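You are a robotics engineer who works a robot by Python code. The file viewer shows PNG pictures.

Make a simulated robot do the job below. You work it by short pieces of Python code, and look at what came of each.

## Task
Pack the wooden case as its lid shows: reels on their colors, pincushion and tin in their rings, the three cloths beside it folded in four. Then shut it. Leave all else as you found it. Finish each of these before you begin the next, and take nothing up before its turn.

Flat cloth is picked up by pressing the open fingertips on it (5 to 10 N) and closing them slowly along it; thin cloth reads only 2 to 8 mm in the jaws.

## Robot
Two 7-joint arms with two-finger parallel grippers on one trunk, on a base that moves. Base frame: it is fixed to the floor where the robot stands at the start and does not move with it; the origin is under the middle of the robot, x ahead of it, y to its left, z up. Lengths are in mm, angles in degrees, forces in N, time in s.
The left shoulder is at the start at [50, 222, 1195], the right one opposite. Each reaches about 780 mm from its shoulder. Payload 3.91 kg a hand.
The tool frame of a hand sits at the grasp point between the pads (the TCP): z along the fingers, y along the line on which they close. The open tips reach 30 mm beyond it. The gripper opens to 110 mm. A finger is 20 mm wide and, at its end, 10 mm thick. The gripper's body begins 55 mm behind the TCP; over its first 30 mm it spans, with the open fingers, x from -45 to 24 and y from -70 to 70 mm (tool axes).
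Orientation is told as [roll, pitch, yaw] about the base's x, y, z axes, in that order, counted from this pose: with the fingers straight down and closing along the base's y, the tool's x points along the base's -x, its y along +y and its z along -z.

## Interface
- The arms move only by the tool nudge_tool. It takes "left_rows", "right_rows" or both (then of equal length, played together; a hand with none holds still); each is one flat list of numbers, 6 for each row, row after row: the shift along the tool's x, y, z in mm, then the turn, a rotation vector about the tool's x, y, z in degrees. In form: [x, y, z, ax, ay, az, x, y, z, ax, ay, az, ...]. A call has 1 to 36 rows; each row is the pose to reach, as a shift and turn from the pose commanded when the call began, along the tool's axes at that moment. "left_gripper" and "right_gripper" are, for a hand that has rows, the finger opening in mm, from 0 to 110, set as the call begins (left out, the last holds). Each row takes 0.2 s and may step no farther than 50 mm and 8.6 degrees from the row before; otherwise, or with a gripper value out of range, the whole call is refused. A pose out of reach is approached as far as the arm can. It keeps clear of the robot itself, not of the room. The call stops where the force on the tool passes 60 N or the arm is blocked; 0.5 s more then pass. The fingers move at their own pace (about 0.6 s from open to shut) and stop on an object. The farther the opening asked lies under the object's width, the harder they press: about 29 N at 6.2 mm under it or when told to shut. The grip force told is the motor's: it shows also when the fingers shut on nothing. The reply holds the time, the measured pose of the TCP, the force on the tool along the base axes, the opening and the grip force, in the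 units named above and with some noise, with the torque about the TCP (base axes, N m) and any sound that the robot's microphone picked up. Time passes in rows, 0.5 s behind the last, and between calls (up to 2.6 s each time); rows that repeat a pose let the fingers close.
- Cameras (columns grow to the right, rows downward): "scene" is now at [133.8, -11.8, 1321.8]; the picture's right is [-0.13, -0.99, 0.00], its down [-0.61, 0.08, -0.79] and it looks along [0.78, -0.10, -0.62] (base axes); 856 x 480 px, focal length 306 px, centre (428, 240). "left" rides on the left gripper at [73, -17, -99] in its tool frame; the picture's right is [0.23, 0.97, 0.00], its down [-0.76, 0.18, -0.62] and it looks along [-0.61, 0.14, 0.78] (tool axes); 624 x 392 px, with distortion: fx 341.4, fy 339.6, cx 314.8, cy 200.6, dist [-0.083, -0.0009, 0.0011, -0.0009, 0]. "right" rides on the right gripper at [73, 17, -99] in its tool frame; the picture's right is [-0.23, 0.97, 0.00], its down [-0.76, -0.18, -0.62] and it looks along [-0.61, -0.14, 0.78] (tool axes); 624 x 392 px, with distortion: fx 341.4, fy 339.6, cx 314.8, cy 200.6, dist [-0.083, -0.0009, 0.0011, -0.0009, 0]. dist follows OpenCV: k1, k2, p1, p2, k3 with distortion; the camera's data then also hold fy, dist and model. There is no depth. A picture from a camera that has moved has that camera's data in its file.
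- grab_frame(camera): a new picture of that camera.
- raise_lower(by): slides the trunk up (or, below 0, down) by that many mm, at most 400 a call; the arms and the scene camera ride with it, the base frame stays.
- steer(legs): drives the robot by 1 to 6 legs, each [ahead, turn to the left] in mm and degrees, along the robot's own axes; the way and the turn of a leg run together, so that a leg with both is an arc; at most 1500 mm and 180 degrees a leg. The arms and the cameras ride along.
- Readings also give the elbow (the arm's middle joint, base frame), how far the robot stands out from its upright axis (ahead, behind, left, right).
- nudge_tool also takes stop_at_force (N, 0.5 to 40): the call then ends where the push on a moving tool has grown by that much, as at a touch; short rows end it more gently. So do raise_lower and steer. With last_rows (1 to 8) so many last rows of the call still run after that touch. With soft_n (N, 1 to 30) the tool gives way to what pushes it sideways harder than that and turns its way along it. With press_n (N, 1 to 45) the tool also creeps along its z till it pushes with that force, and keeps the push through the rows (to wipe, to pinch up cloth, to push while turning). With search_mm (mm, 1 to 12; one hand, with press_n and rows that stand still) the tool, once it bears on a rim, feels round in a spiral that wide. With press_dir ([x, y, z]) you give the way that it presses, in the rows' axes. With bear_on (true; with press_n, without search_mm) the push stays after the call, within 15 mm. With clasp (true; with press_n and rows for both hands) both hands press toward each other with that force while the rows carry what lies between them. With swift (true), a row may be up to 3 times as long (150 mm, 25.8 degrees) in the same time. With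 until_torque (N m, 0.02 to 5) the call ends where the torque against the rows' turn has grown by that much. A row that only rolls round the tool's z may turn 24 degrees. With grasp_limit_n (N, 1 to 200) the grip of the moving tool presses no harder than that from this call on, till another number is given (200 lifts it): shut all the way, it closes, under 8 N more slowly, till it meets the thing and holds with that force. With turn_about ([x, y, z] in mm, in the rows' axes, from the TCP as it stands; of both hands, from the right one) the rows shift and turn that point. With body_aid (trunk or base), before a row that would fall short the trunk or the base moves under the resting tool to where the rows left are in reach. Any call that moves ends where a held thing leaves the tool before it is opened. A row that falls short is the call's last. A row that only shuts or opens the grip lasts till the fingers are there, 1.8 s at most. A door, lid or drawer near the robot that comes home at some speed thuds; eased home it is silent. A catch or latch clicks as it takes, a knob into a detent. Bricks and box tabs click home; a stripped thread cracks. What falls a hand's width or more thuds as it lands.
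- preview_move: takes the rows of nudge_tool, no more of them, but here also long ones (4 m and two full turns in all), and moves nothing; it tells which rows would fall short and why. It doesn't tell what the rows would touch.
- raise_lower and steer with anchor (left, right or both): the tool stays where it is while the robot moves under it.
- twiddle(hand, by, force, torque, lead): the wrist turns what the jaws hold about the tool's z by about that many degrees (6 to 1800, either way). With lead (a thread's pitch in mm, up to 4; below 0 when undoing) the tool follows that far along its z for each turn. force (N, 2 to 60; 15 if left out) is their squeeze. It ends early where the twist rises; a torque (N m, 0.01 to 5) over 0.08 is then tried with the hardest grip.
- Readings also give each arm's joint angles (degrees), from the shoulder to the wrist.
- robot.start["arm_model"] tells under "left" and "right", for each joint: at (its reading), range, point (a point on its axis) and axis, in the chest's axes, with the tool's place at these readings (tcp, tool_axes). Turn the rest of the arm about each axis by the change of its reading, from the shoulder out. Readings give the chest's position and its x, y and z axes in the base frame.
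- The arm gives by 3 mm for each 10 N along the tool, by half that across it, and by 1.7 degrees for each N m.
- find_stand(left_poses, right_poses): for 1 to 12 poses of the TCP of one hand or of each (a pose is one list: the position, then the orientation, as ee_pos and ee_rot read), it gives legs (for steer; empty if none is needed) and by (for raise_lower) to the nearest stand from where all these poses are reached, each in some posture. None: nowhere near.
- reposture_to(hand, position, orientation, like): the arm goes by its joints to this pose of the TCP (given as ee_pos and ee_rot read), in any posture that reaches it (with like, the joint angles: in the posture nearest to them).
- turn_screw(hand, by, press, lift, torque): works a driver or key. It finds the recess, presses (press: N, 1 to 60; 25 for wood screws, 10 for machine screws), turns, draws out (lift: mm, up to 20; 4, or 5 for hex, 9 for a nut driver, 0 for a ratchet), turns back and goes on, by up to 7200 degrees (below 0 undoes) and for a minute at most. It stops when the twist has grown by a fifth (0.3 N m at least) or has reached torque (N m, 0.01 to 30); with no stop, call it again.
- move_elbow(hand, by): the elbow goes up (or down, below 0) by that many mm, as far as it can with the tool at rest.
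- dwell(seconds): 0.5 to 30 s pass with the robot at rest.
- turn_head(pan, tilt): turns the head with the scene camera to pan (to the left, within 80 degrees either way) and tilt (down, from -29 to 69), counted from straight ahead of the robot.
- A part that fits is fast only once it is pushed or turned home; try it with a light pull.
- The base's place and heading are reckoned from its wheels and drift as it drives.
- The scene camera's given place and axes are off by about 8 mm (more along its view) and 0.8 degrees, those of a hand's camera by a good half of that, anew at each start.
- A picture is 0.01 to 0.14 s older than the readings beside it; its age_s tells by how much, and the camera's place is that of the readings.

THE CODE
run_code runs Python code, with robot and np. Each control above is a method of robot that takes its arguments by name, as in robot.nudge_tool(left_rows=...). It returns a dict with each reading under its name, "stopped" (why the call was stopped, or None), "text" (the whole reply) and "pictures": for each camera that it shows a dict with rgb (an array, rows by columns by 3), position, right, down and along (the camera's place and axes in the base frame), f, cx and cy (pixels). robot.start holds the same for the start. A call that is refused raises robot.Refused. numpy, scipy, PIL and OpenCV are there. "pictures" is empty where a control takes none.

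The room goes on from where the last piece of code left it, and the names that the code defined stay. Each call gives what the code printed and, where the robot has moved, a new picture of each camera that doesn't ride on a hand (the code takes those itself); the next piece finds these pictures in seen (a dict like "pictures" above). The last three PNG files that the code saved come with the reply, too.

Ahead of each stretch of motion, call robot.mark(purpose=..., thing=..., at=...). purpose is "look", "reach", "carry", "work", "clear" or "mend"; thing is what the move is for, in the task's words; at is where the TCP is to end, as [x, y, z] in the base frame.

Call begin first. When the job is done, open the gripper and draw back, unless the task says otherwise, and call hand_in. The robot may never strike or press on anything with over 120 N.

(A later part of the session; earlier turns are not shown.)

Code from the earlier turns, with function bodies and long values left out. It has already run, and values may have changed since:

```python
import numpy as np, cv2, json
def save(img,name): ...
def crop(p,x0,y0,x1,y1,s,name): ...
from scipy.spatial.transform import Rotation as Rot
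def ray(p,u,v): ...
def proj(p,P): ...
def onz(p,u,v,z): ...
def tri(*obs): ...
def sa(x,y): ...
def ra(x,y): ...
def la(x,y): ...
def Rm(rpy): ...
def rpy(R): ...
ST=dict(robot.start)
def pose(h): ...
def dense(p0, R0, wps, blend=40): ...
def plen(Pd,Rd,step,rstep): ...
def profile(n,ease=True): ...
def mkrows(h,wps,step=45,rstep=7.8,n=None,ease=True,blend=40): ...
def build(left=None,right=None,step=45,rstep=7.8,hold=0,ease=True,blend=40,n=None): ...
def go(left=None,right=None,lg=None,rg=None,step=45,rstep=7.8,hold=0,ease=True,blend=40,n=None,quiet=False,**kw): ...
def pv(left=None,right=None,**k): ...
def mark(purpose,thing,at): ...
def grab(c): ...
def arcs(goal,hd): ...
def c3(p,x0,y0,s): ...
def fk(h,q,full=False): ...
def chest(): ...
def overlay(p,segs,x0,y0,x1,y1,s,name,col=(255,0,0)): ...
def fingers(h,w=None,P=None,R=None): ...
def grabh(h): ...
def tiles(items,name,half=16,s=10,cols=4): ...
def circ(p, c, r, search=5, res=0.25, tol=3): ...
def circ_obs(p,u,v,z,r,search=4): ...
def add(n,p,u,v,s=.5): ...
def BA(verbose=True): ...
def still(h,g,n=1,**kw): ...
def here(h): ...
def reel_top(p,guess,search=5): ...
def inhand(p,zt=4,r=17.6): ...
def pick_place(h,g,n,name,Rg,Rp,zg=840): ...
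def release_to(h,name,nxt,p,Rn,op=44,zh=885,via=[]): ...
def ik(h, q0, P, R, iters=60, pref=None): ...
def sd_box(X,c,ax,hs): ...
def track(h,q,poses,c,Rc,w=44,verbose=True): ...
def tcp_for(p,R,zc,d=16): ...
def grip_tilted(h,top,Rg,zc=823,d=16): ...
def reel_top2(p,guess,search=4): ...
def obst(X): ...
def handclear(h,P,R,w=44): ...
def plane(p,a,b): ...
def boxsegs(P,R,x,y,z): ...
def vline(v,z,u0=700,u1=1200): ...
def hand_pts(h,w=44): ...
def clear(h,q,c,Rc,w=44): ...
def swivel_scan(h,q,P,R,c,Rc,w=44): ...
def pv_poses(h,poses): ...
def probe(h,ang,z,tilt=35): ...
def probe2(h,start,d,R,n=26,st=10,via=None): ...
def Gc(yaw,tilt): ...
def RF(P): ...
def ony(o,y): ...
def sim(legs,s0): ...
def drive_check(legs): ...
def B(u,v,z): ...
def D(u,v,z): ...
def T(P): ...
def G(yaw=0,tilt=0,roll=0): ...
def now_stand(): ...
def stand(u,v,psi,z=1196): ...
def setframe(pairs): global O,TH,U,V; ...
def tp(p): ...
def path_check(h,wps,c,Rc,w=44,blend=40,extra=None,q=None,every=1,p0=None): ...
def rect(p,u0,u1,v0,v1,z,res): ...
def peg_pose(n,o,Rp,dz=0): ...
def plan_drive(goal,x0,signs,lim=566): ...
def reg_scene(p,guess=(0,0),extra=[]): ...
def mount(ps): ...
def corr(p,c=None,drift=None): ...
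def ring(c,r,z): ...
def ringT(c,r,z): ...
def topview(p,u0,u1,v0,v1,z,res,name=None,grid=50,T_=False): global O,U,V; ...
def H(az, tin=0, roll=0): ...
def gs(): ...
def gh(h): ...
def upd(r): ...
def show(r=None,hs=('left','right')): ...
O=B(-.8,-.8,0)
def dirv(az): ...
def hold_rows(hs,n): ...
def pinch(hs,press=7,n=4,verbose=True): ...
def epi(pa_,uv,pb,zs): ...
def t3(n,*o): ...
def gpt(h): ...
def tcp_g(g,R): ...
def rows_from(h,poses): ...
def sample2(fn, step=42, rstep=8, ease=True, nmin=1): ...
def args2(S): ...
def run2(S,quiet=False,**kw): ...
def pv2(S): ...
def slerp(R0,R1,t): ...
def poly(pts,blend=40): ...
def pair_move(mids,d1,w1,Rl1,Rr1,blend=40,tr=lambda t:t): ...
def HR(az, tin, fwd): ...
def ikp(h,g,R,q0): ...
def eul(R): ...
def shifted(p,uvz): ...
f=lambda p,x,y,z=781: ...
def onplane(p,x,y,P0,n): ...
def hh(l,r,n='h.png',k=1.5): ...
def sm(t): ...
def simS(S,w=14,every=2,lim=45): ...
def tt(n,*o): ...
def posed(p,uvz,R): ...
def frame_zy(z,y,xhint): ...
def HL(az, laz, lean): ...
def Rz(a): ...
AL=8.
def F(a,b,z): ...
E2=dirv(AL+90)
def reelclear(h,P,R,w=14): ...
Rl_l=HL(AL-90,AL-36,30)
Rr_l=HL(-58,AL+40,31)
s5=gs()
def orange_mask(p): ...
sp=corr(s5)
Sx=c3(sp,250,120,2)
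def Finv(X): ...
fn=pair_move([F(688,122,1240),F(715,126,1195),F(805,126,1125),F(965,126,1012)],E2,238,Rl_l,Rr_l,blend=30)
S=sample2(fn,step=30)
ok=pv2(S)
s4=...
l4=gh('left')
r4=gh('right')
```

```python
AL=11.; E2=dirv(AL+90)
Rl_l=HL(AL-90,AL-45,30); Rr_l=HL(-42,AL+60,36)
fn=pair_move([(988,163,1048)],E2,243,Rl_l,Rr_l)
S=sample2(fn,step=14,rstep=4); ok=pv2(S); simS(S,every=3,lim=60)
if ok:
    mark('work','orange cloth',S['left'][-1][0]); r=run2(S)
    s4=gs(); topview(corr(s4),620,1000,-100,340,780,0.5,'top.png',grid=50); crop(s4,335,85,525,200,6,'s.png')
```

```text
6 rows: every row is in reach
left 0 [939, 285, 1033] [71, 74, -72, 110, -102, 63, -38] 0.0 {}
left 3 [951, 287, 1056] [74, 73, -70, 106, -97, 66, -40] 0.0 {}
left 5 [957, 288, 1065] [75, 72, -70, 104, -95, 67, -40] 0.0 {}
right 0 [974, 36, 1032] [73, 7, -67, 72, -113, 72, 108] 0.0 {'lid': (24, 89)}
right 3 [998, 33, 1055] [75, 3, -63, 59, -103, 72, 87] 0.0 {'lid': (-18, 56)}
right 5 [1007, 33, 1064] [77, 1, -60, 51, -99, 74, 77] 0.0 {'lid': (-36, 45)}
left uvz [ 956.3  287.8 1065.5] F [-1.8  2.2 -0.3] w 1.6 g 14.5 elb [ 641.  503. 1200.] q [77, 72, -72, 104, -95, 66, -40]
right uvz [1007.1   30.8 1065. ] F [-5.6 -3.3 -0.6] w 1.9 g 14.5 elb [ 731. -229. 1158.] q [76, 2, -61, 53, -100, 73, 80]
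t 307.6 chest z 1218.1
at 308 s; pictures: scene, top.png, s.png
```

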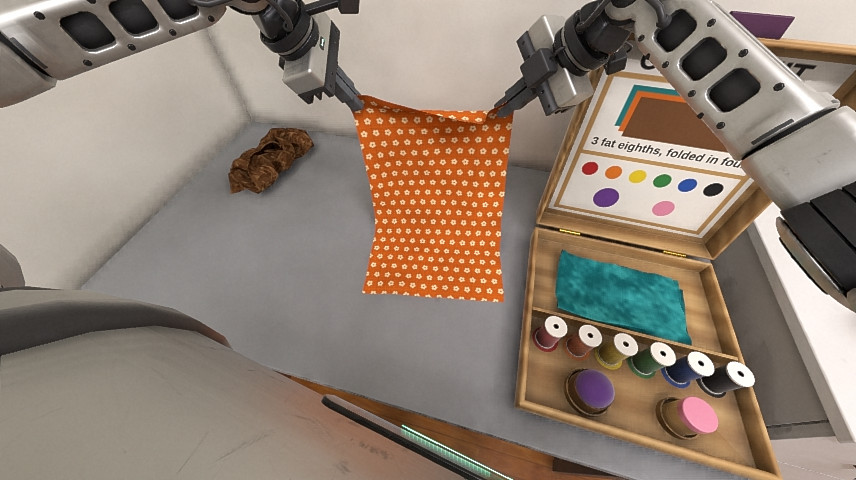

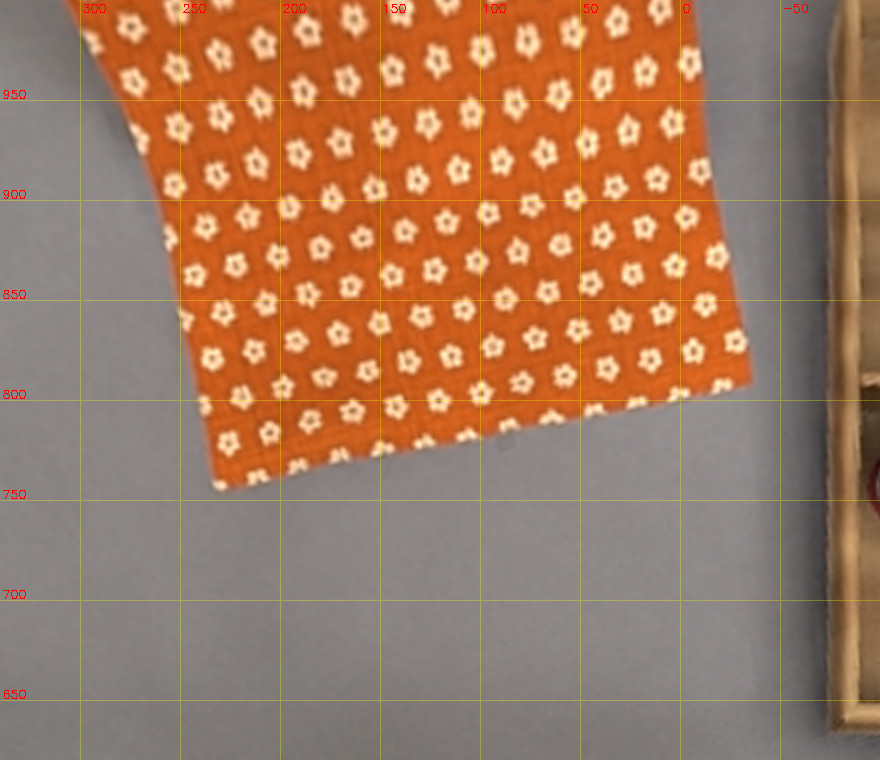

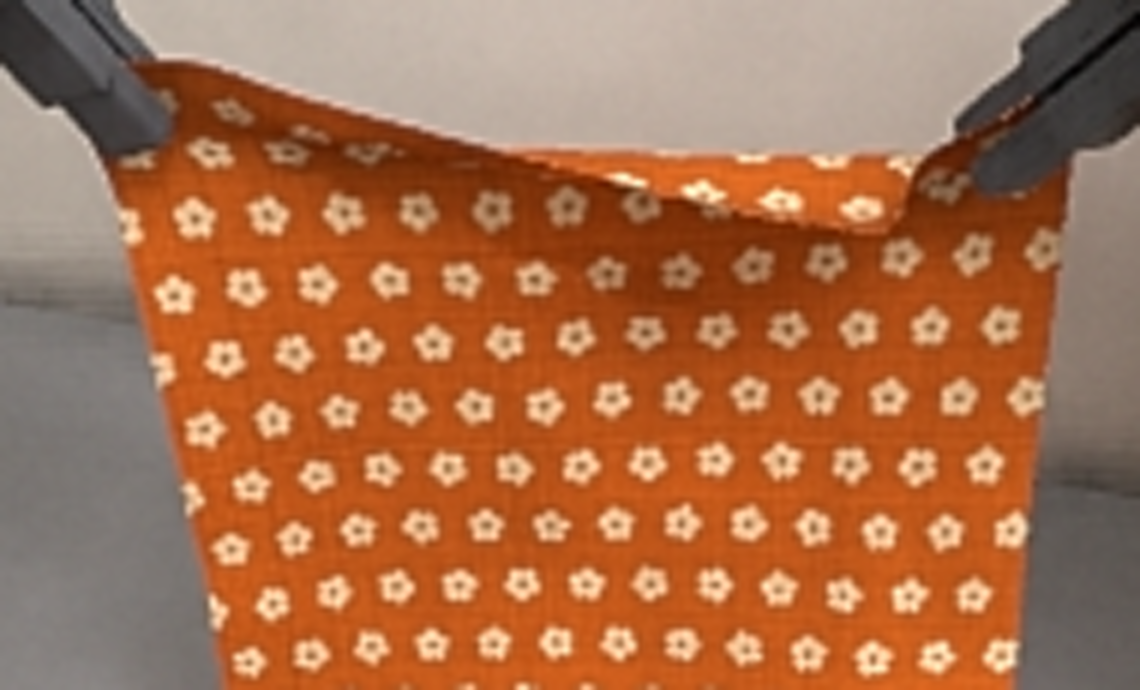

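```python
Rr_l=HL(-42,AL+35,36)
fn=pair_move([(958,164,1030)],E2,241,Rl_l,Rr_l)
S=sample2(fn,step=14,rstep=4); ok=pv2(S); simS(S,every=1,lim=60)
mark('mend','orange cloth',S['right'][-1][0]); r=run2(S)
s4=gs(); 
a=topview(corr(s4),600,1000,-450,-40,818,0.6,None,grid=50); b=topview(corr(s5),600,1000,-450,-40,818,0.6,None,grid=50); save(np.hstack([b,a]),'top.png')
```

```text
5 rows: every row is in reach
left 0 [952, 288, 1063] [77, 73, -72, 105, -95, 65, -40] 0.0 {}
left 1 [944, 288, 1058] [76, 74, -73, 107, -96, 65, -39] 0.0 {}
left 2 [936, 288, 1053] [75, 76, -73, 109, -96, 64, -38] 0.0 {}
left 3 [930, 288, 1049] [75, 77, -73, 110, -96, 63, -38] 0.0 {}
left 4 [927, 288, 1047] [74, 77, -74, 111, -97, 63, -37] 0.0 {}
right 0 [1002, 32, 1062] [76, 3, -62, 58, -102, 72, 83] 0.0 {'lid': (-24, 56)}
right 1 [993, 33, 1057] [75, 6, -64, 65, -106, 70, 88] 0.0 {'lid': (-9, 70)}
right 2 [984, 35, 1052] [74, 8, -66, 71, -110, 69, 92] 0.0 {'lid': (4, 86)}
right 3 [976, 37, 1048] [74, 9, -68, 76, -114, 68, 96] 0.0 {'lid': (16, 99)}
right 4 [973, 37, 1046] [73, 9, -69, 78, -116, 68, 98] 0.0 {'lid': (22, 106)}
left uvz [ 927.   287.8 1047.5] F [ 0.5  2.6 -0.8] w 1.6 g 14.8 elb [ 618.  514. 1200.] q [74, 77, -73, 111, -96, 63, -37]
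right uvz [ 973.    37.2 1045.4] F [ 1.5 -0.2  0.2] w 1.9 g 14.7 elb [ 720. -264. 1140.] q [73, 9, -69, 77, -115, 68, 96]
t 309.7 chest z 1218.1
at 310 s; pictures: scene, top.png
```

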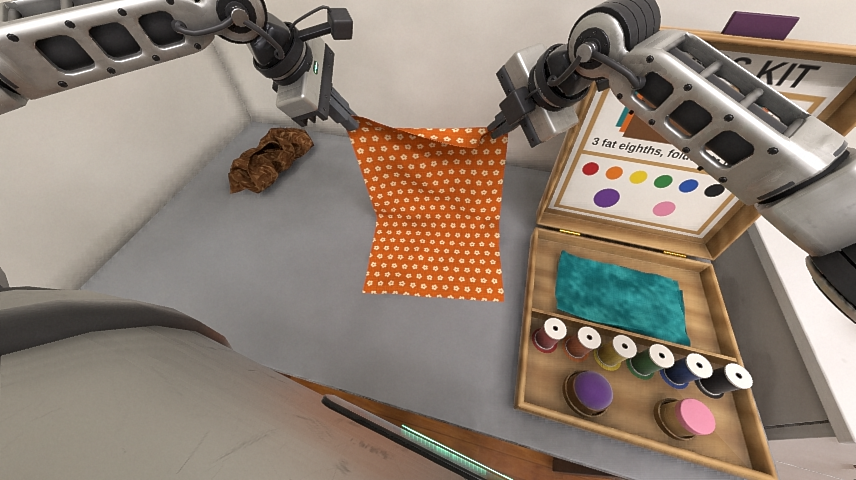

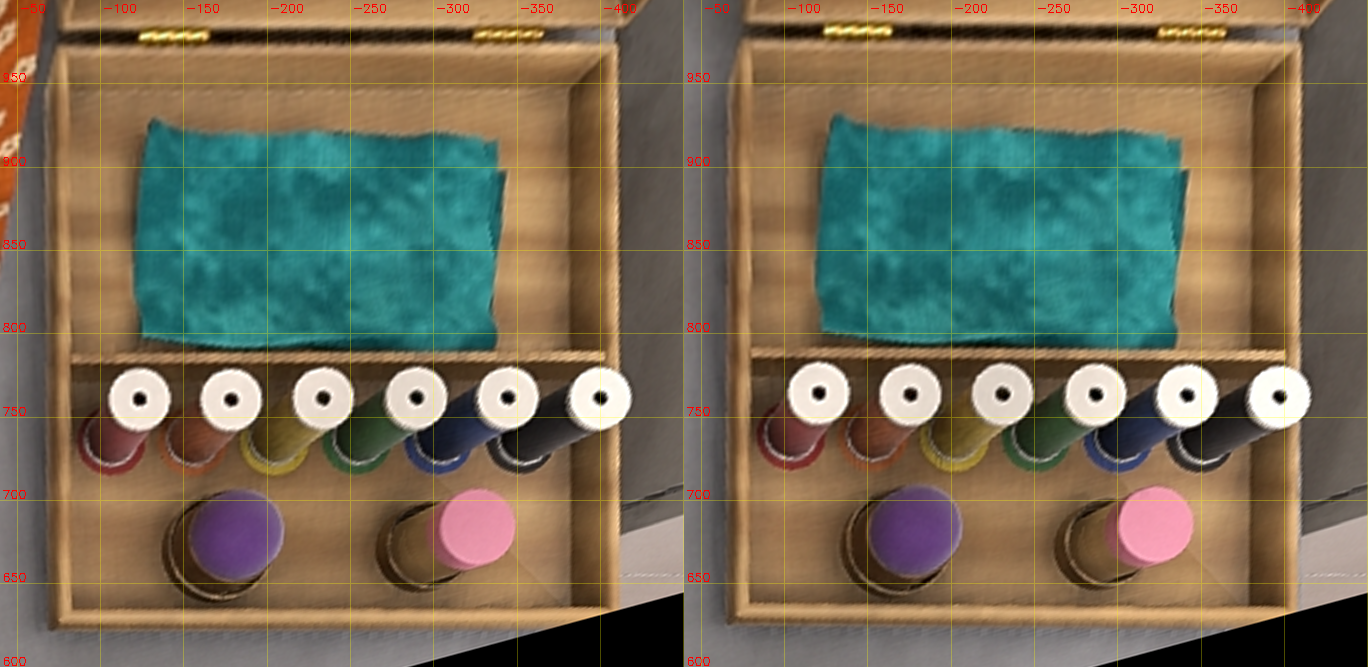

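```python
def safe(S,w=14,lim=14,skip=('table',),reels=True):
    c,Rc=chest(); worst={}
    for h in S:
        q=np.array(ST[h+'_joint angles'])
        for i,(P,R) in enumerate(S[h]):
            q,e=ik(h,q,Rc.T@(P-c),Rc.T@R,30); cl,el=clear(h,q,c,Rc,w)
            cl={k:min(v) for k,v in cl.items()}
            for k,v in handclear(h,P,R,w).items(): cl[k]=min(cl[k],v)
            if reels: cl['reels']=reelclear(h,P,R,w)
            for k,v in cl.items():
                if v<worst.get((h,k),(45,))[0]: worst[(h,k)]=(v,i)
    print('clearance',worst)
    return all(v[0]>=lim for (h,k),v in worst.items() if k not in skip)
def mk(left=None,right=None,step=45,rstep=7.8,blend=40):
    # waypoint lists -> sampled poses, as go() would play them
    a=build(left,right,step,rstep,0,True,blend,None); S={}
    for h in('left','right'):
        if h+'_rows' in a:
            P,R=pose(h); S[h]=[(P+R@x[:3],R@Rot.from_rotvec(np.radians(x[3:])).as_matrix()) for x in np.array(a[h+'_rows']).reshape(-1,6)]
    return S
AL=11.2; E1=dirv(AL); E2=dirv(AL+90); N0=np.array([781.5,98.5,0])
def F(a,b,z): return N0+a*E1+b*E2+[0,0,z]
def Finv(X): d=np.array(X,float)-N0; return np.array([d@E1,d@E2,d[2]])
print(Finv(gpt('left')),Finv(gpt('right')))
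Rl_f=HL(-103,-25,24); Rr_f=HL(AL-6,AL+62,19)
fn=pair_move([F(182,29,992),F(168,24,968),F(118,10,935),F(62,0,872),F(38,-2,836)],E2,236,Rl_f,Rr_f,blend=25,tr=lambda t:sm((t-.22)/.7))
S=sample2(fn,step=26,rstep=6); ok=pv2(S); print(safe(S)); simS(S,every=2)
gRf=np.array([817,-10,797.])-T(O+Rr_f[:,2])*10; gLf=np.array([779,218,797.])-T(O+Rl_f[:,2])*10; print(gRf,gLf,Finv(gRf),Finv(gLf))
for g in(gRf,gRf-E2*25): print(reelclear('right',tcp_g(g,Rr_f),Rr_f),handclear('right',tcp_g(g,Rr_f),Rr_f,16))
```

```text
[ 186.5  150.3 1030.2] [ 185.3  -90.4 1029.1]
14 rows: every row is in reach
clearance {('left', 'table'): (40, 13), ('right', 'lid'): (17, 0), ('right', 'case'): (39, 13), ('right', 'table'): (41, 13)}
True
left 0 [926, 287, 1034] [73, 77, -74, 111, -98, 61, -37] 0.0 {}
left 2 [912, 279, 989] [68, 78, -78, 114, -104, 54, -33] 0.0 {}
left 4 [880, 262, 964] [65, 78, -80, 121, -113, 52, -29] 0.0 {}
left 6 [858, 251, 945] [63, 77, -83, 124, -119, 53, -28] 0.0 {}
left 8 [840, 242, 924] [60, 76, -85, 126, -126, 54, -28] 0.0 {}
left 10 [819, 233, 898] [57, 74, -88, 128, -135, 55, -27] 0.0 {}
left 12 [794, 225, 862] [52, 71, -91, 128, -146, 54, -22] 0.0 {}
left 13 [789, 223, 854] [50, 71, -92, 128, -148, 54, -20] 0.0 {}
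right 0 [972, 37, 1032] [72, 9, -69, 77, -116, 67, 96] 0.0 {'lid': (17, 101)}
right 2 [958, 29, 987] [67, 12, -72, 81, -120, 63, 97] 0.0 {'lid': (24, 107)}
right 4 [927, 13, 962] [65, 17, -74, 87, -117, 63, 89] 0.0 {'lid': (35, 122)}
right 6 [907, 4, 944] [65, 19, -76, 88, -114, 65, 78] 0.0 {'lid': (36, 126)}
right 8 [890, -3, 924] [65, 19, -79, 88, -111, 66, 67] 0.0 {'lid': (35, 126)}
right 10 [869, -9, 898] [64, 20, -82, 88, -110, 67, 58] 0.0 {'lid': (40, 131)}
right 12 [845, -17, 863] [61, 21, -86, 90, -113, 65, 56] 0.0 {'case': (43, 188)}
right 13 [840, -18, 855] [60, 22, -86, 91, -114, 65, 56] 0.0 {'case': (39, 180)}
[816.1 -13.1 806.5] [775.3 219.7 806.1] [  12.2 -116.2  806.5] [ 17.5 120.1 806.1]
26 {'case': 24, 'table': 11}
17 {'case': 0, 'table': 11}
at 310 s; pictures: scene
```

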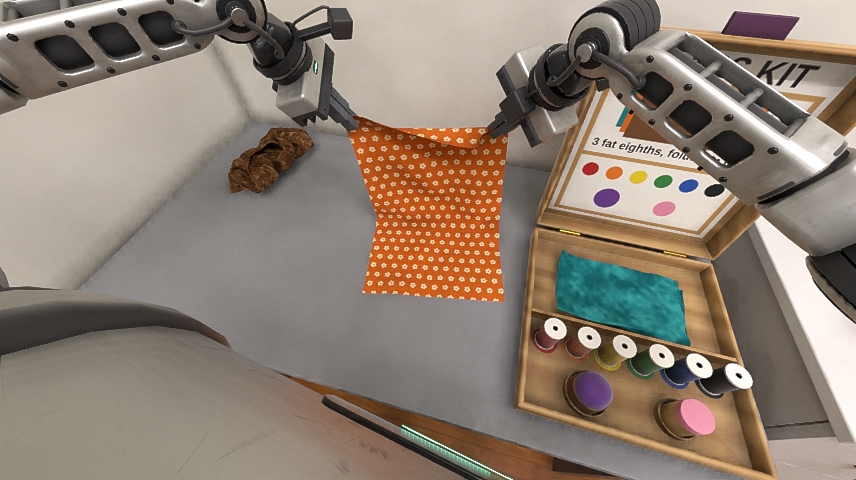

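```python
fn=pair_move([F(180,31,992),F(166,25,968),F(118,12,935),F(62,3,872),F(36,2,836)],E2,236,Rl_f,Rr_f,blend=25,tr=lambda t:sm((t-.22)/.7))
S=sample2(fn,step=26,rstep=6)
if pv2(S) and safe(S):
    mark('work','orange cloth',tcp_g(gRf,Rr_f)); r=run2(S)
    s4=gs(); l4=gh('left'); r4=gh('right'); hh(l4,r4); topview(corr(s4),700,1080,-80,340,781,0.45,'top.png',grid=50)
```

```text
14 rows: every row is in reach
clearance {('left', 'table'): (40, 13), ('right', 'lid'): (18, 0), ('right', 'case'): (41, 13), ('right', 'table'): (41, 13)}
left uvz [786.2 226.7 854.4] F [0.3 0.9 0.2] w 1.6 g 14.3 elb [ 621.  505. 1146.] q [51, 72, -93, 129, -148, 54, -20]
right uvz [837.1 -14.9 855.5] F [1.7 0.5 0.5] w 1.9 g 14.6 elb [ 673. -320. 1076.] q [60, 21, -86, 91, -115, 65, 57]
t 313.1 chest z 1217.5
at 313 s; pictures: scene, h.png, top.png
```

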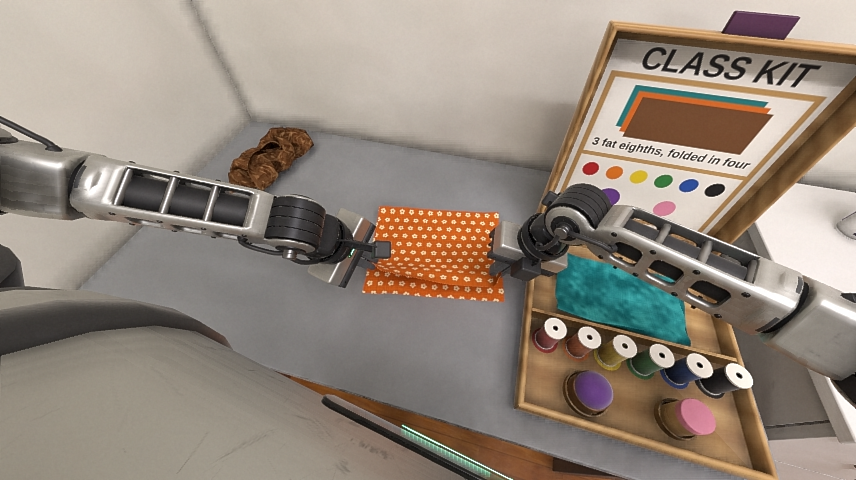

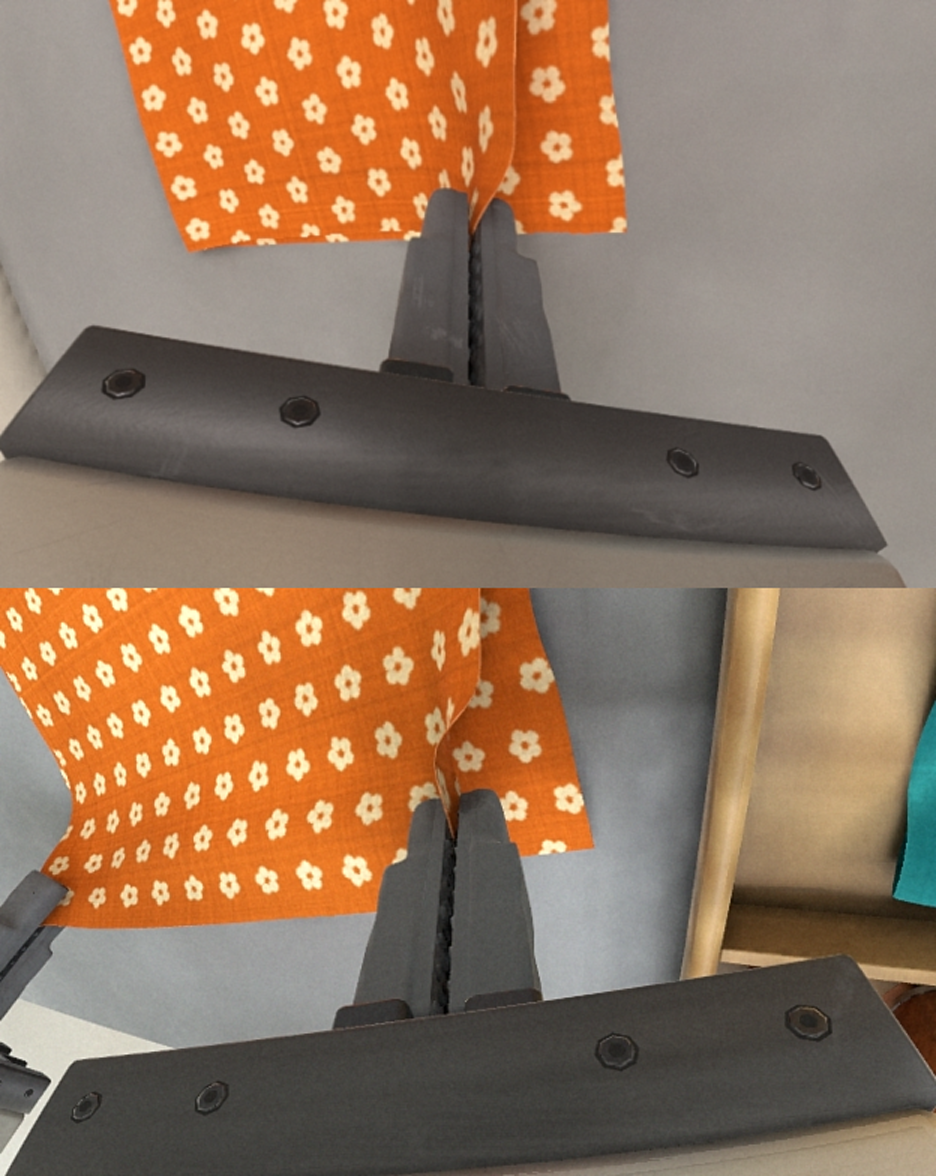

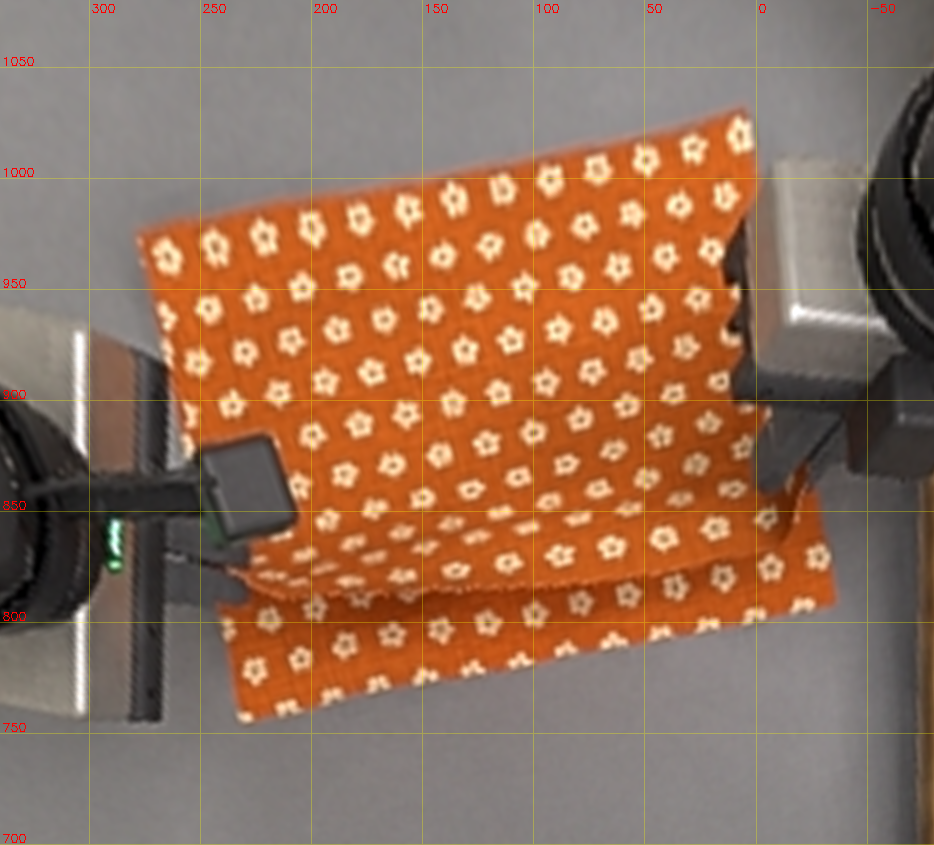

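```python
gLf=np.array([774,218,803.]); gRf=np.array([815,-12,804.])
S=mk(left=[(tcp_g(gLf+[3,0,12],Rl_f),Rl_f),(tcp_g(gLf,Rl_f),Rl_f)],right=[(tcp_g(gRf+[3,1,12],Rr_f),Rr_f),(tcp_g(gRf,Rr_f),Rr_f)],step=14,blend=8)
if pv2(S) and safe(S):
    r=run2(S)
    l4=gh('left'); r4=gh('right'); hh(l4,r4); s4=gs(); topview(corr(s4),700,1080,-80,340,781,0.45,'top.png',grid=50)
```

```text
5 rows: every row is in reach
clearance {('left', 'table'): (7, 4), ('right', 'case'): (26, 4), ('right', 'table'): (9, 4), ('right', 'reels'): (25, 4)}
left uvz [766.9 221.4 820.9] F [-0.5  0.8 -1. ] w 1.6 g 14.5 elb [ 620.  498. 1127.] q [45, 69, -94, 127, -158, 52, -14]
right uvz [812.9 -18.1 822.9] F [ 0.7 -0.6  1.4] w 1.9 g 14.2 elb [ 659. -325. 1060.] q [56, 23, -88, 93, -119, 62, 59]
t 314.7 chest z 1217.5
at 315 s; pictures: scene, h.png, top.png
```

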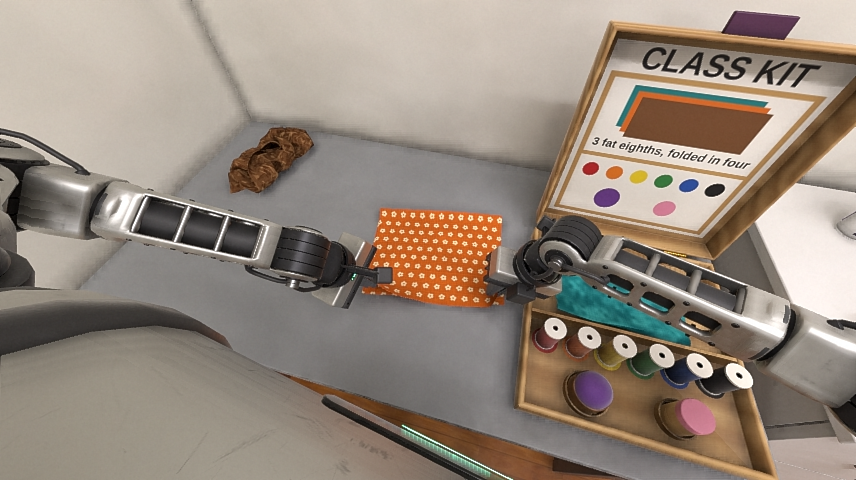

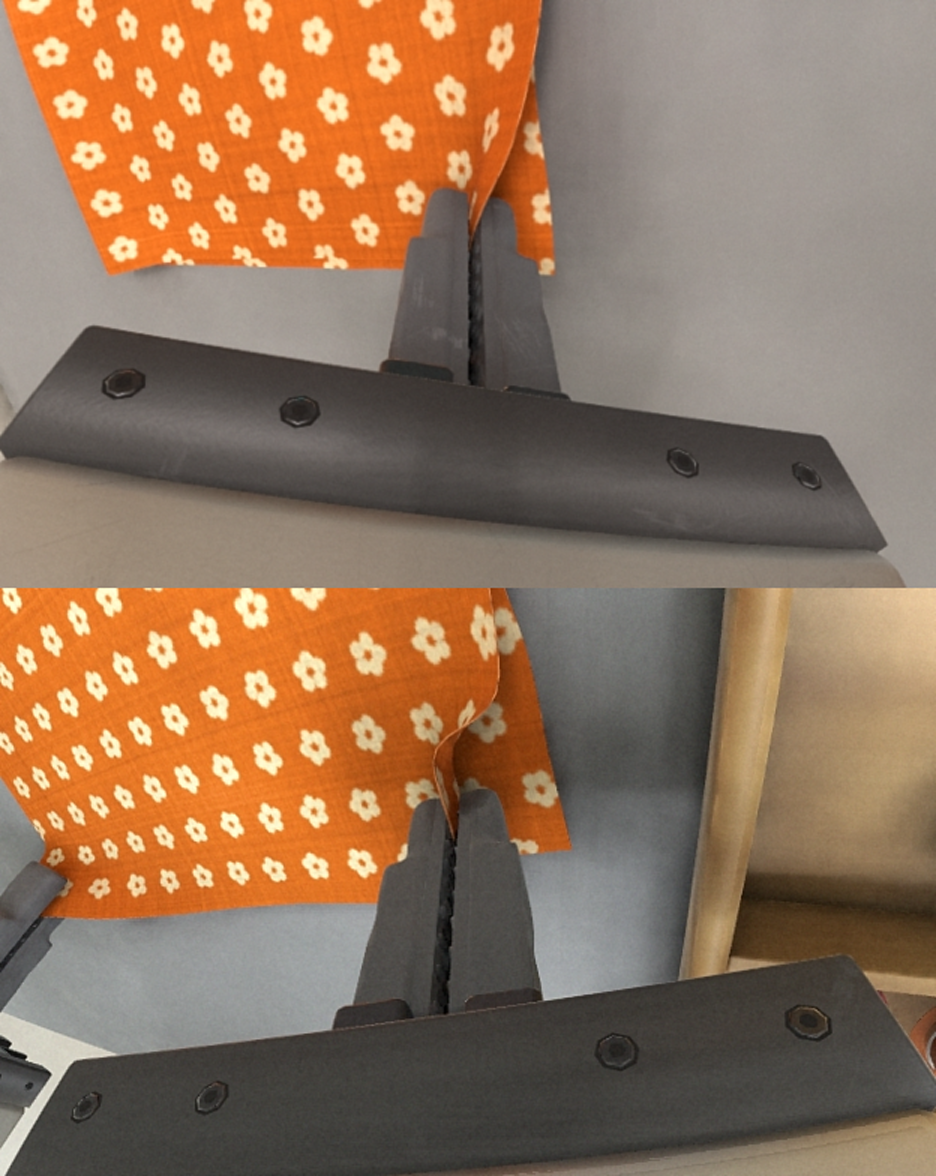

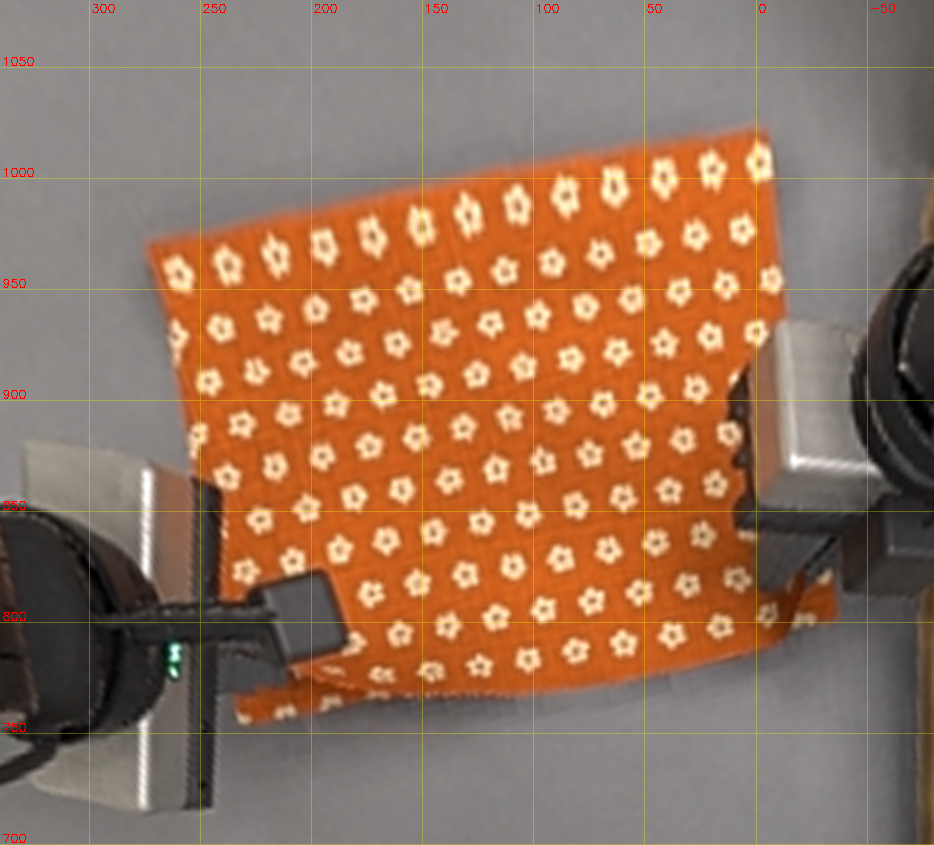

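```python
RL=H(AL,-4); RR=H(AL,4)
gl0=gpt('left'); gr0=gpt('right')
Lb=[(tcp_g(gl0+dirv(160)*24+[0,0,2],Rl_f),Rl_f),(tcp_g(gl0+dirv(160)*32+[0,0,40],Rl_f),Rl_f)]
Rb=[(tcp_g(gr0-E2*11+E1*3+[0,0,8],Rr_f),Rr_f),(tcp_g(gr0-E2*20+E1*3+[0,0,42],Rr_f),Rr_f)]
S=mk(left=Lb,right=Rb,step=14,blend=10)
ok=pv2(S) and safe(S,w=16,lim=10)
if ok:
    mark('clear','orange cloth',Lb[-1][0])
    r=upd(robot.nudge_tool(**hold_rows(['left','right'],1),left_gripper=14.,right_gripper=14.))
    r=run2(S)
    Rm_=slerp(Rl_f,RL,.45)
    Lw=[(tcp_g([850,235,915],Rm_),Rm_),(tcp_g(F(196,0,885),RL),RL)]; Rw=[(tcp_g(F(10,-90,890),slerp(Rr_f,RR,.6)),slerp(Rr_f,RR,.6)),(tcp_g(F(24,0,875),RR),RR)]
    S=mk(left=Lw,right=Rw,blend=50)
    if pv2(S) and safe(S,w=72):
        mark('reach','orange cloth',tcp_g(F(196,0,792),RL))
        r=run2(S,left_gripper=72.,right_gripper=72.)
    l4=gh('left'); r4=gh('right'); s4=gs(); hh(l4,r4)
    save(np.hstack([topview(corr(p),720,1060,-70,310,781,0.62,None,grid=20) for p in (s4,l4,r4)]),'top.png')
```

```text
6 rows: every row is in reach
clearance {('left', 'table'): (7, 0), ('right', 'case'): (16, 1), ('right', 'table'): (12, 0), ('right', 'reels'): (25, 0)}
left uvz [737.1 232.9 860.9] F [ 0.5  0.1 -2.3] w 13.8 g 0.1 elb [ 594.  518. 1156.] q [45, 77, -93, 137, -157, 54, -15]
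right uvz [820.6 -37.1 865.4] F [1.8 0.  0.8] w 13.8 g 0.2 elb [ 661. -345. 1080.] q [60, 27, -85, 98, -115, 66, 58]
t 316.9 chest z 1217.4
17 rows: every row is in reach
clearance {('left', 'table'): (41, 0), ('right', 'case'): (8, 0)}
at 317 s; pictures: scene, h.png, top.png
```

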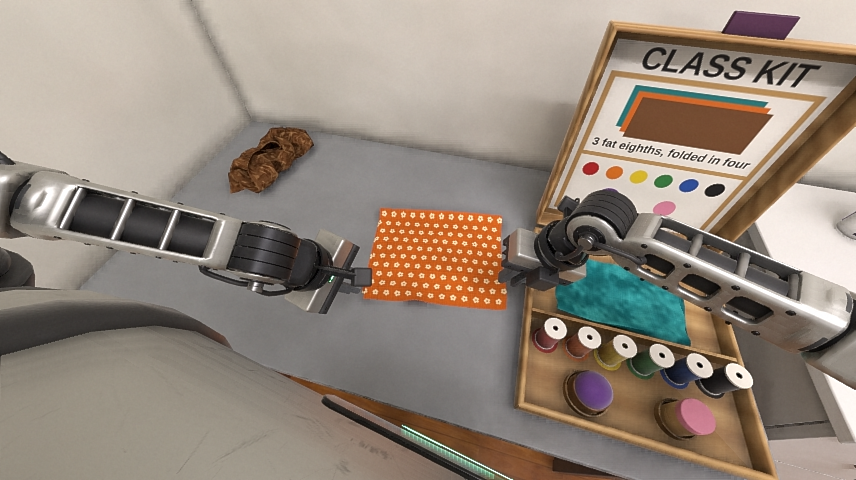

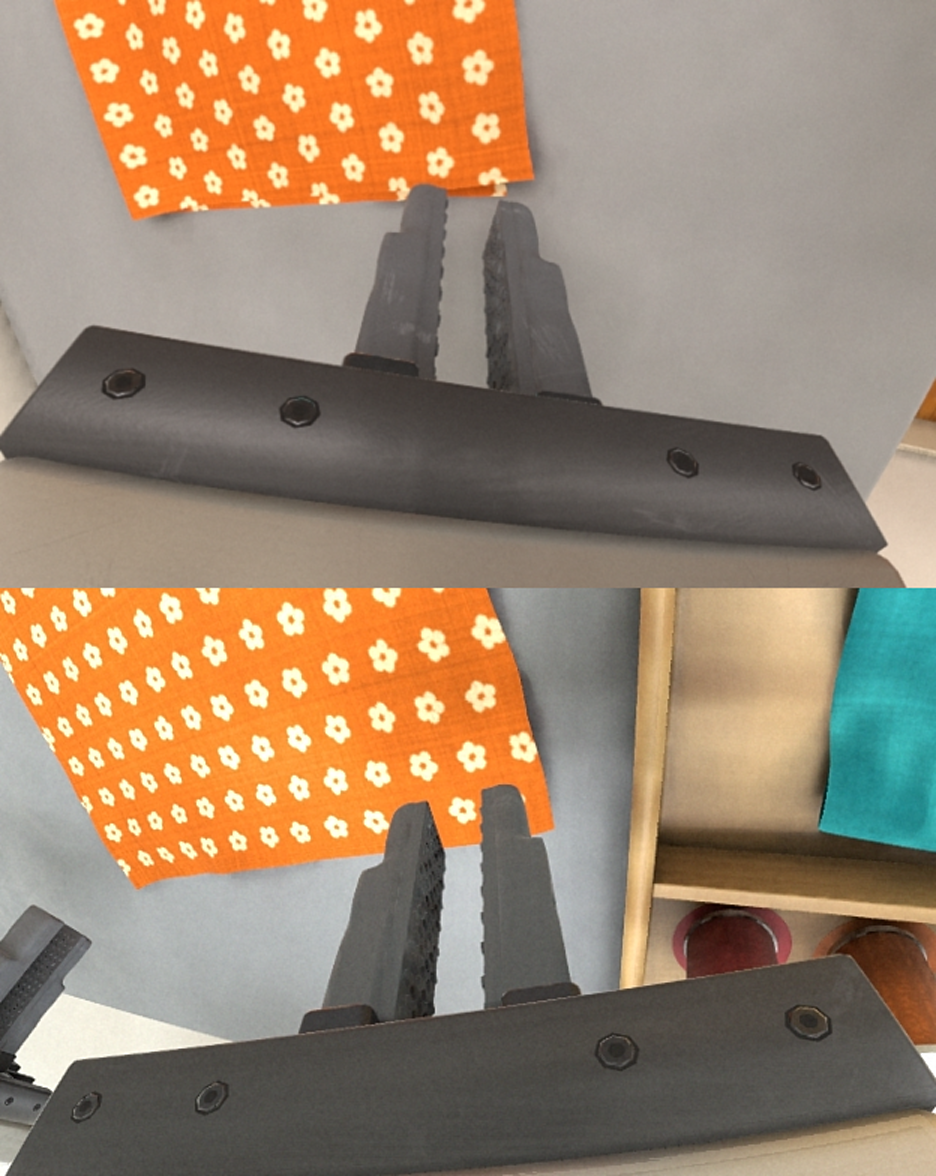

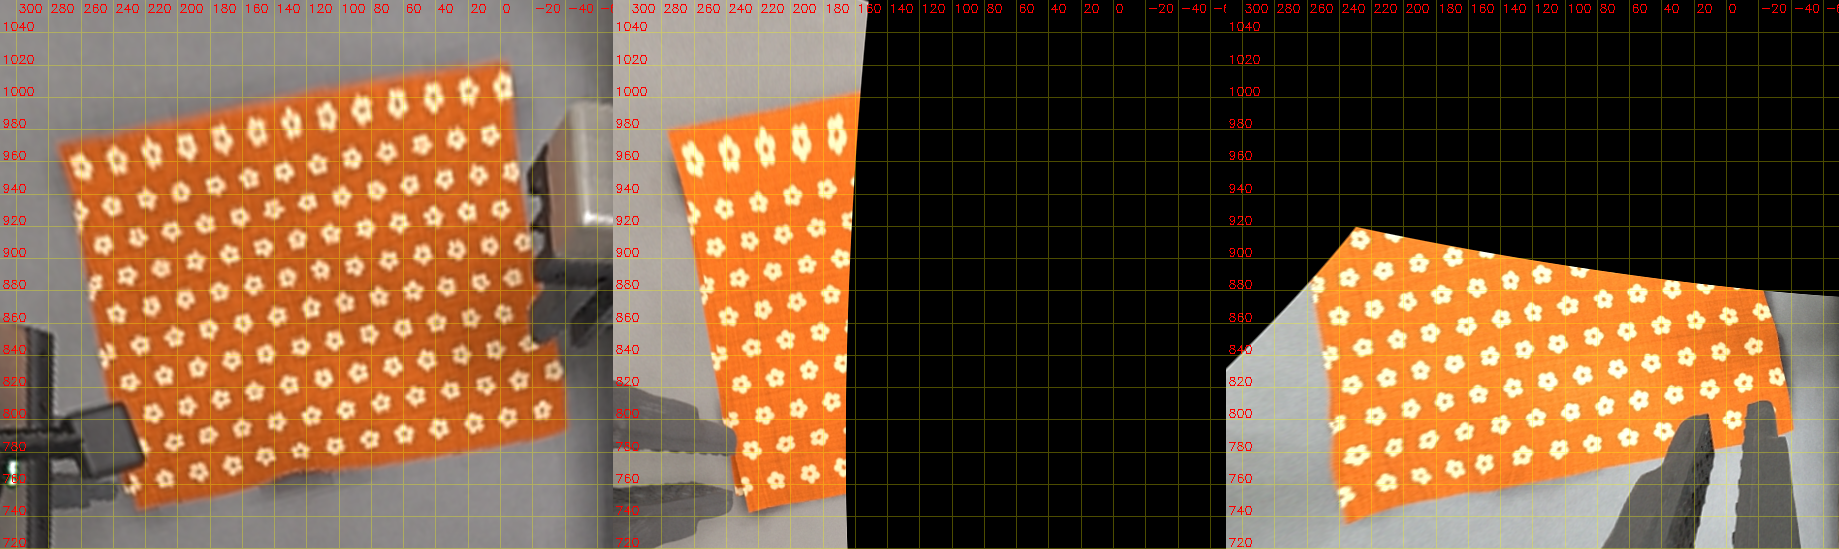

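```python
AL=10.5; E1=dirv(AL); E2=dirv(AL+90); N0=np.array([781.5,97.5,0]); RL=H(AL,-4); RR=H(AL,4)
Rm_=slerp(Rl_f,RL,.45)
Lw=[(tcp_g([850,235,900],Rm_),Rm_),(tcp_g(F(192,0,860),RL),RL)]; Rw=[(tcp_g(F(10,-80,875),slerp(Rr_f,RR,.6)),slerp(Rr_f,RR,.6)),(tcp_g(F(24,0,855),RR),RR)]
S=mk(left=Lw,right=Rw,blend=50)
if pv2(S) and safe(S,w=14):
    mark('reach','orange cloth',tcp_g(F(192,0,792),RL))
    r=run2(S,left_gripper=72.)
    l4=gh('left'); r4=gh('right'); s4=gs(); hh(l4,r4)
    save(np.hstack([topview(corr(p),720,1060,-70,310,781,0.62,None,grid=20) for p in (s4,l4,r4)]),'top.png')
```

```text
17 rows: every row is in reach
clearance {('right', 'case'): (29, 0)}
left uvz [971.3 132.5 879.2] F [-0.5  0.3 -2.7] w 71.7 g 0.1 elb [ 762.  316. 1098.] q [64, 25, -71, 63, -112, 88, 53]
right uvz [803.4 101.4 874.5] F [ 1.1 -0.4 -0.8] w 13.8 g 0.1 elb [ 713. -177. 1097.] q [66, -7, -93, 77, -117, 83, 68]
t 320.8 chest z 1216.5
at 321 s; pictures: scene, h.png, top.png
```

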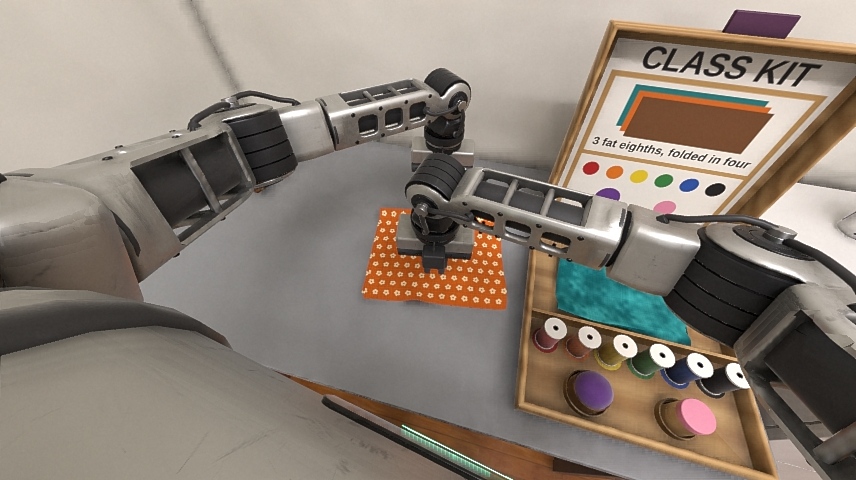

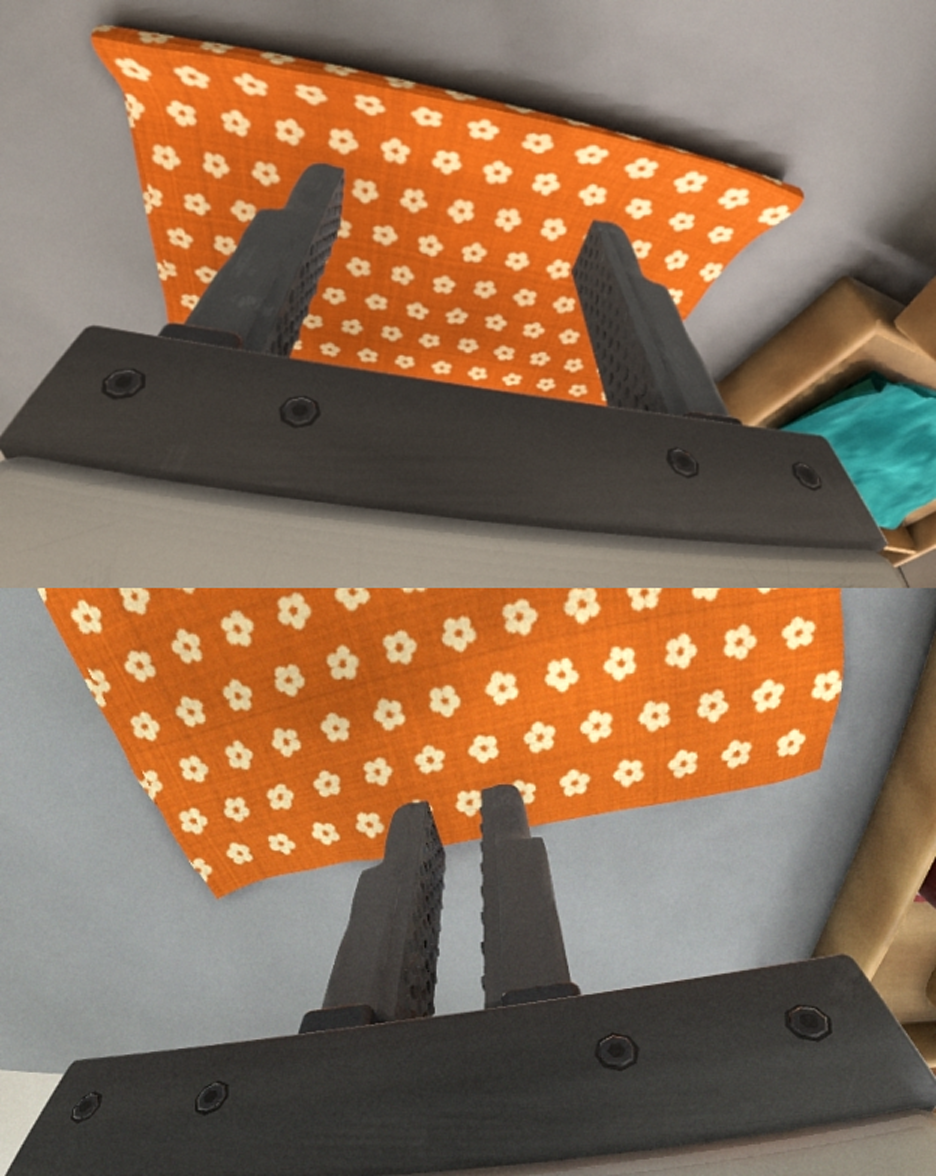

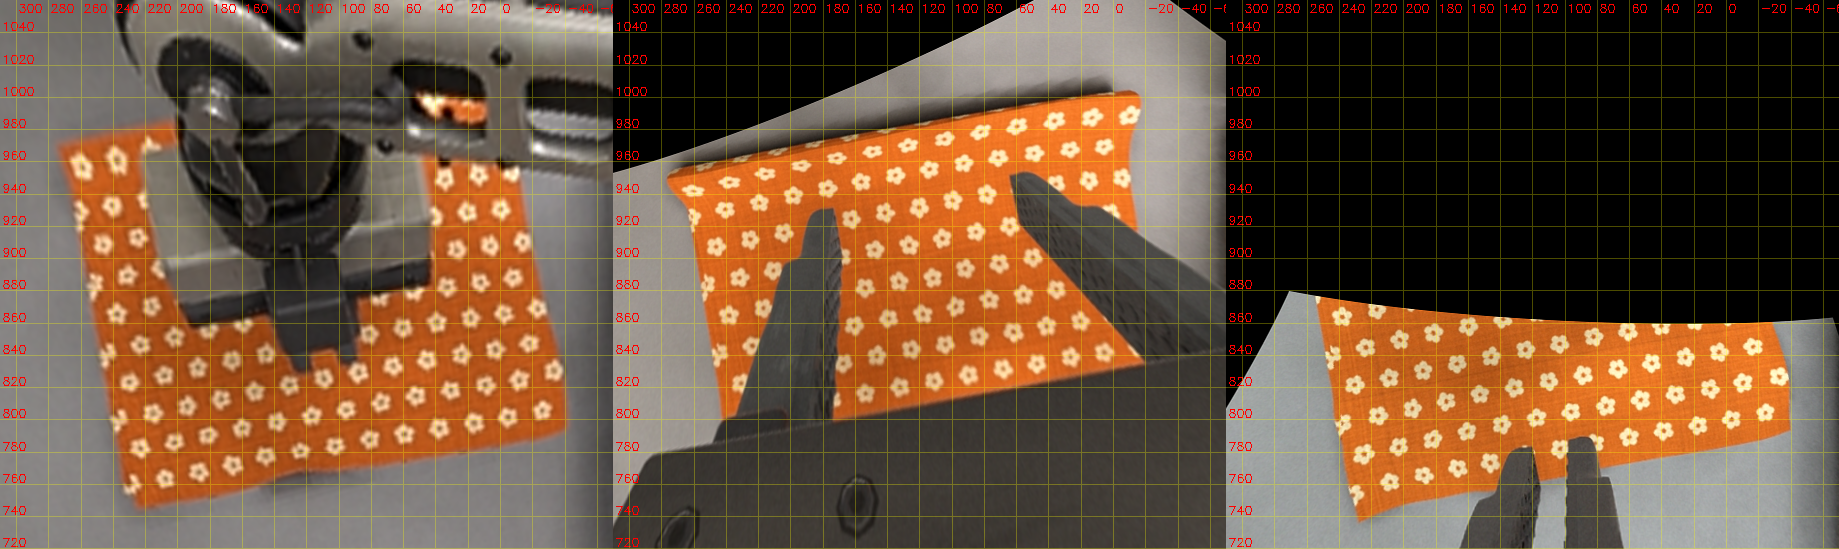

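```python
gL=F(186,0,793); gR=F(22,0,793)
S=mk(left=[(tcp_g(gL,RL),RL)],right=[(tcp_g(gR,RR),RR)],step=22)
if pv2(S) and safe(S,w=72):
    r=run2(S,right_gripper=72.)
    mark('work','orange cloth',tcp_g(gL,RL))
    r=upd(robot.nudge_tool(**hold_rows(['left','right'],3),press_n=7)); show(r)
    r=upd(robot.nudge_tool(**hold_rows(['left','right'],5),left_gripper=0.,right_gripper=0.,press_n=7,grasp_limit_n=7)); show(r)
    l4=gh('left'); r4=gh('right'); s4=gs(); hh(l4,r4)
    save(np.hstack([topview(corr(p),720,1060,-70,310,781,0.62,None,grid=20) for p in (s4,l4,r4)]),'top.png')
```

```text
5 rows: every row is in reach
clearance {('left', 'table'): (3, 4), ('right', 'table'): (3, 4)}
left uvz [965.  131.8 813. ] F [-0.1  0.8  0.4] w 71.7 g 0.0 elb [ 753.  300. 1073.] q [59, 21, -73, 56, -114, 80, 50]
right uvz [802.1 101.6 813.2] F [ 0.9 -2.4 -0.8] w 71.7 g 0.1 elb [ 699. -166. 1071.] q [60, -9, -97, 69, -120, 76, 65]
t 322.2 chest z 1216.5
left uvz [965.5 131.6 811.9] F [-1.4  2.5  7.9] w 71.7 g 0.0 elb [ 753.  298. 1073.] q [58, 21, -73, 54, -114, 80, 49]
right uvz [802.3 101.7 812. ] F [ 0.8 -4.3  7.7] w 71.7 g 0.1 elb [ 698. -166. 1071.] q [60, -9, -97, 68, -120, 76, 65]
t 323.2 chest z 1216.6
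left uvz [966.  130.7 811.9] F [0.5 0.1 5.5] w 15.4 g 4.8 elb [ 754.  298. 1073.] q [59, 21, -73, 55, -114, 80, 50]
right uvz [802.6 101.6 812. ] F [ 1.1 -2.   7.9] w 14.7 g 6.8 elb [ 698. -166. 1071.] q [60, -9, -97, 68, -121, 76, 65]
t 328.9 chest z 1216.5
at 329 s; pictures: scene, h.png, top.png
```

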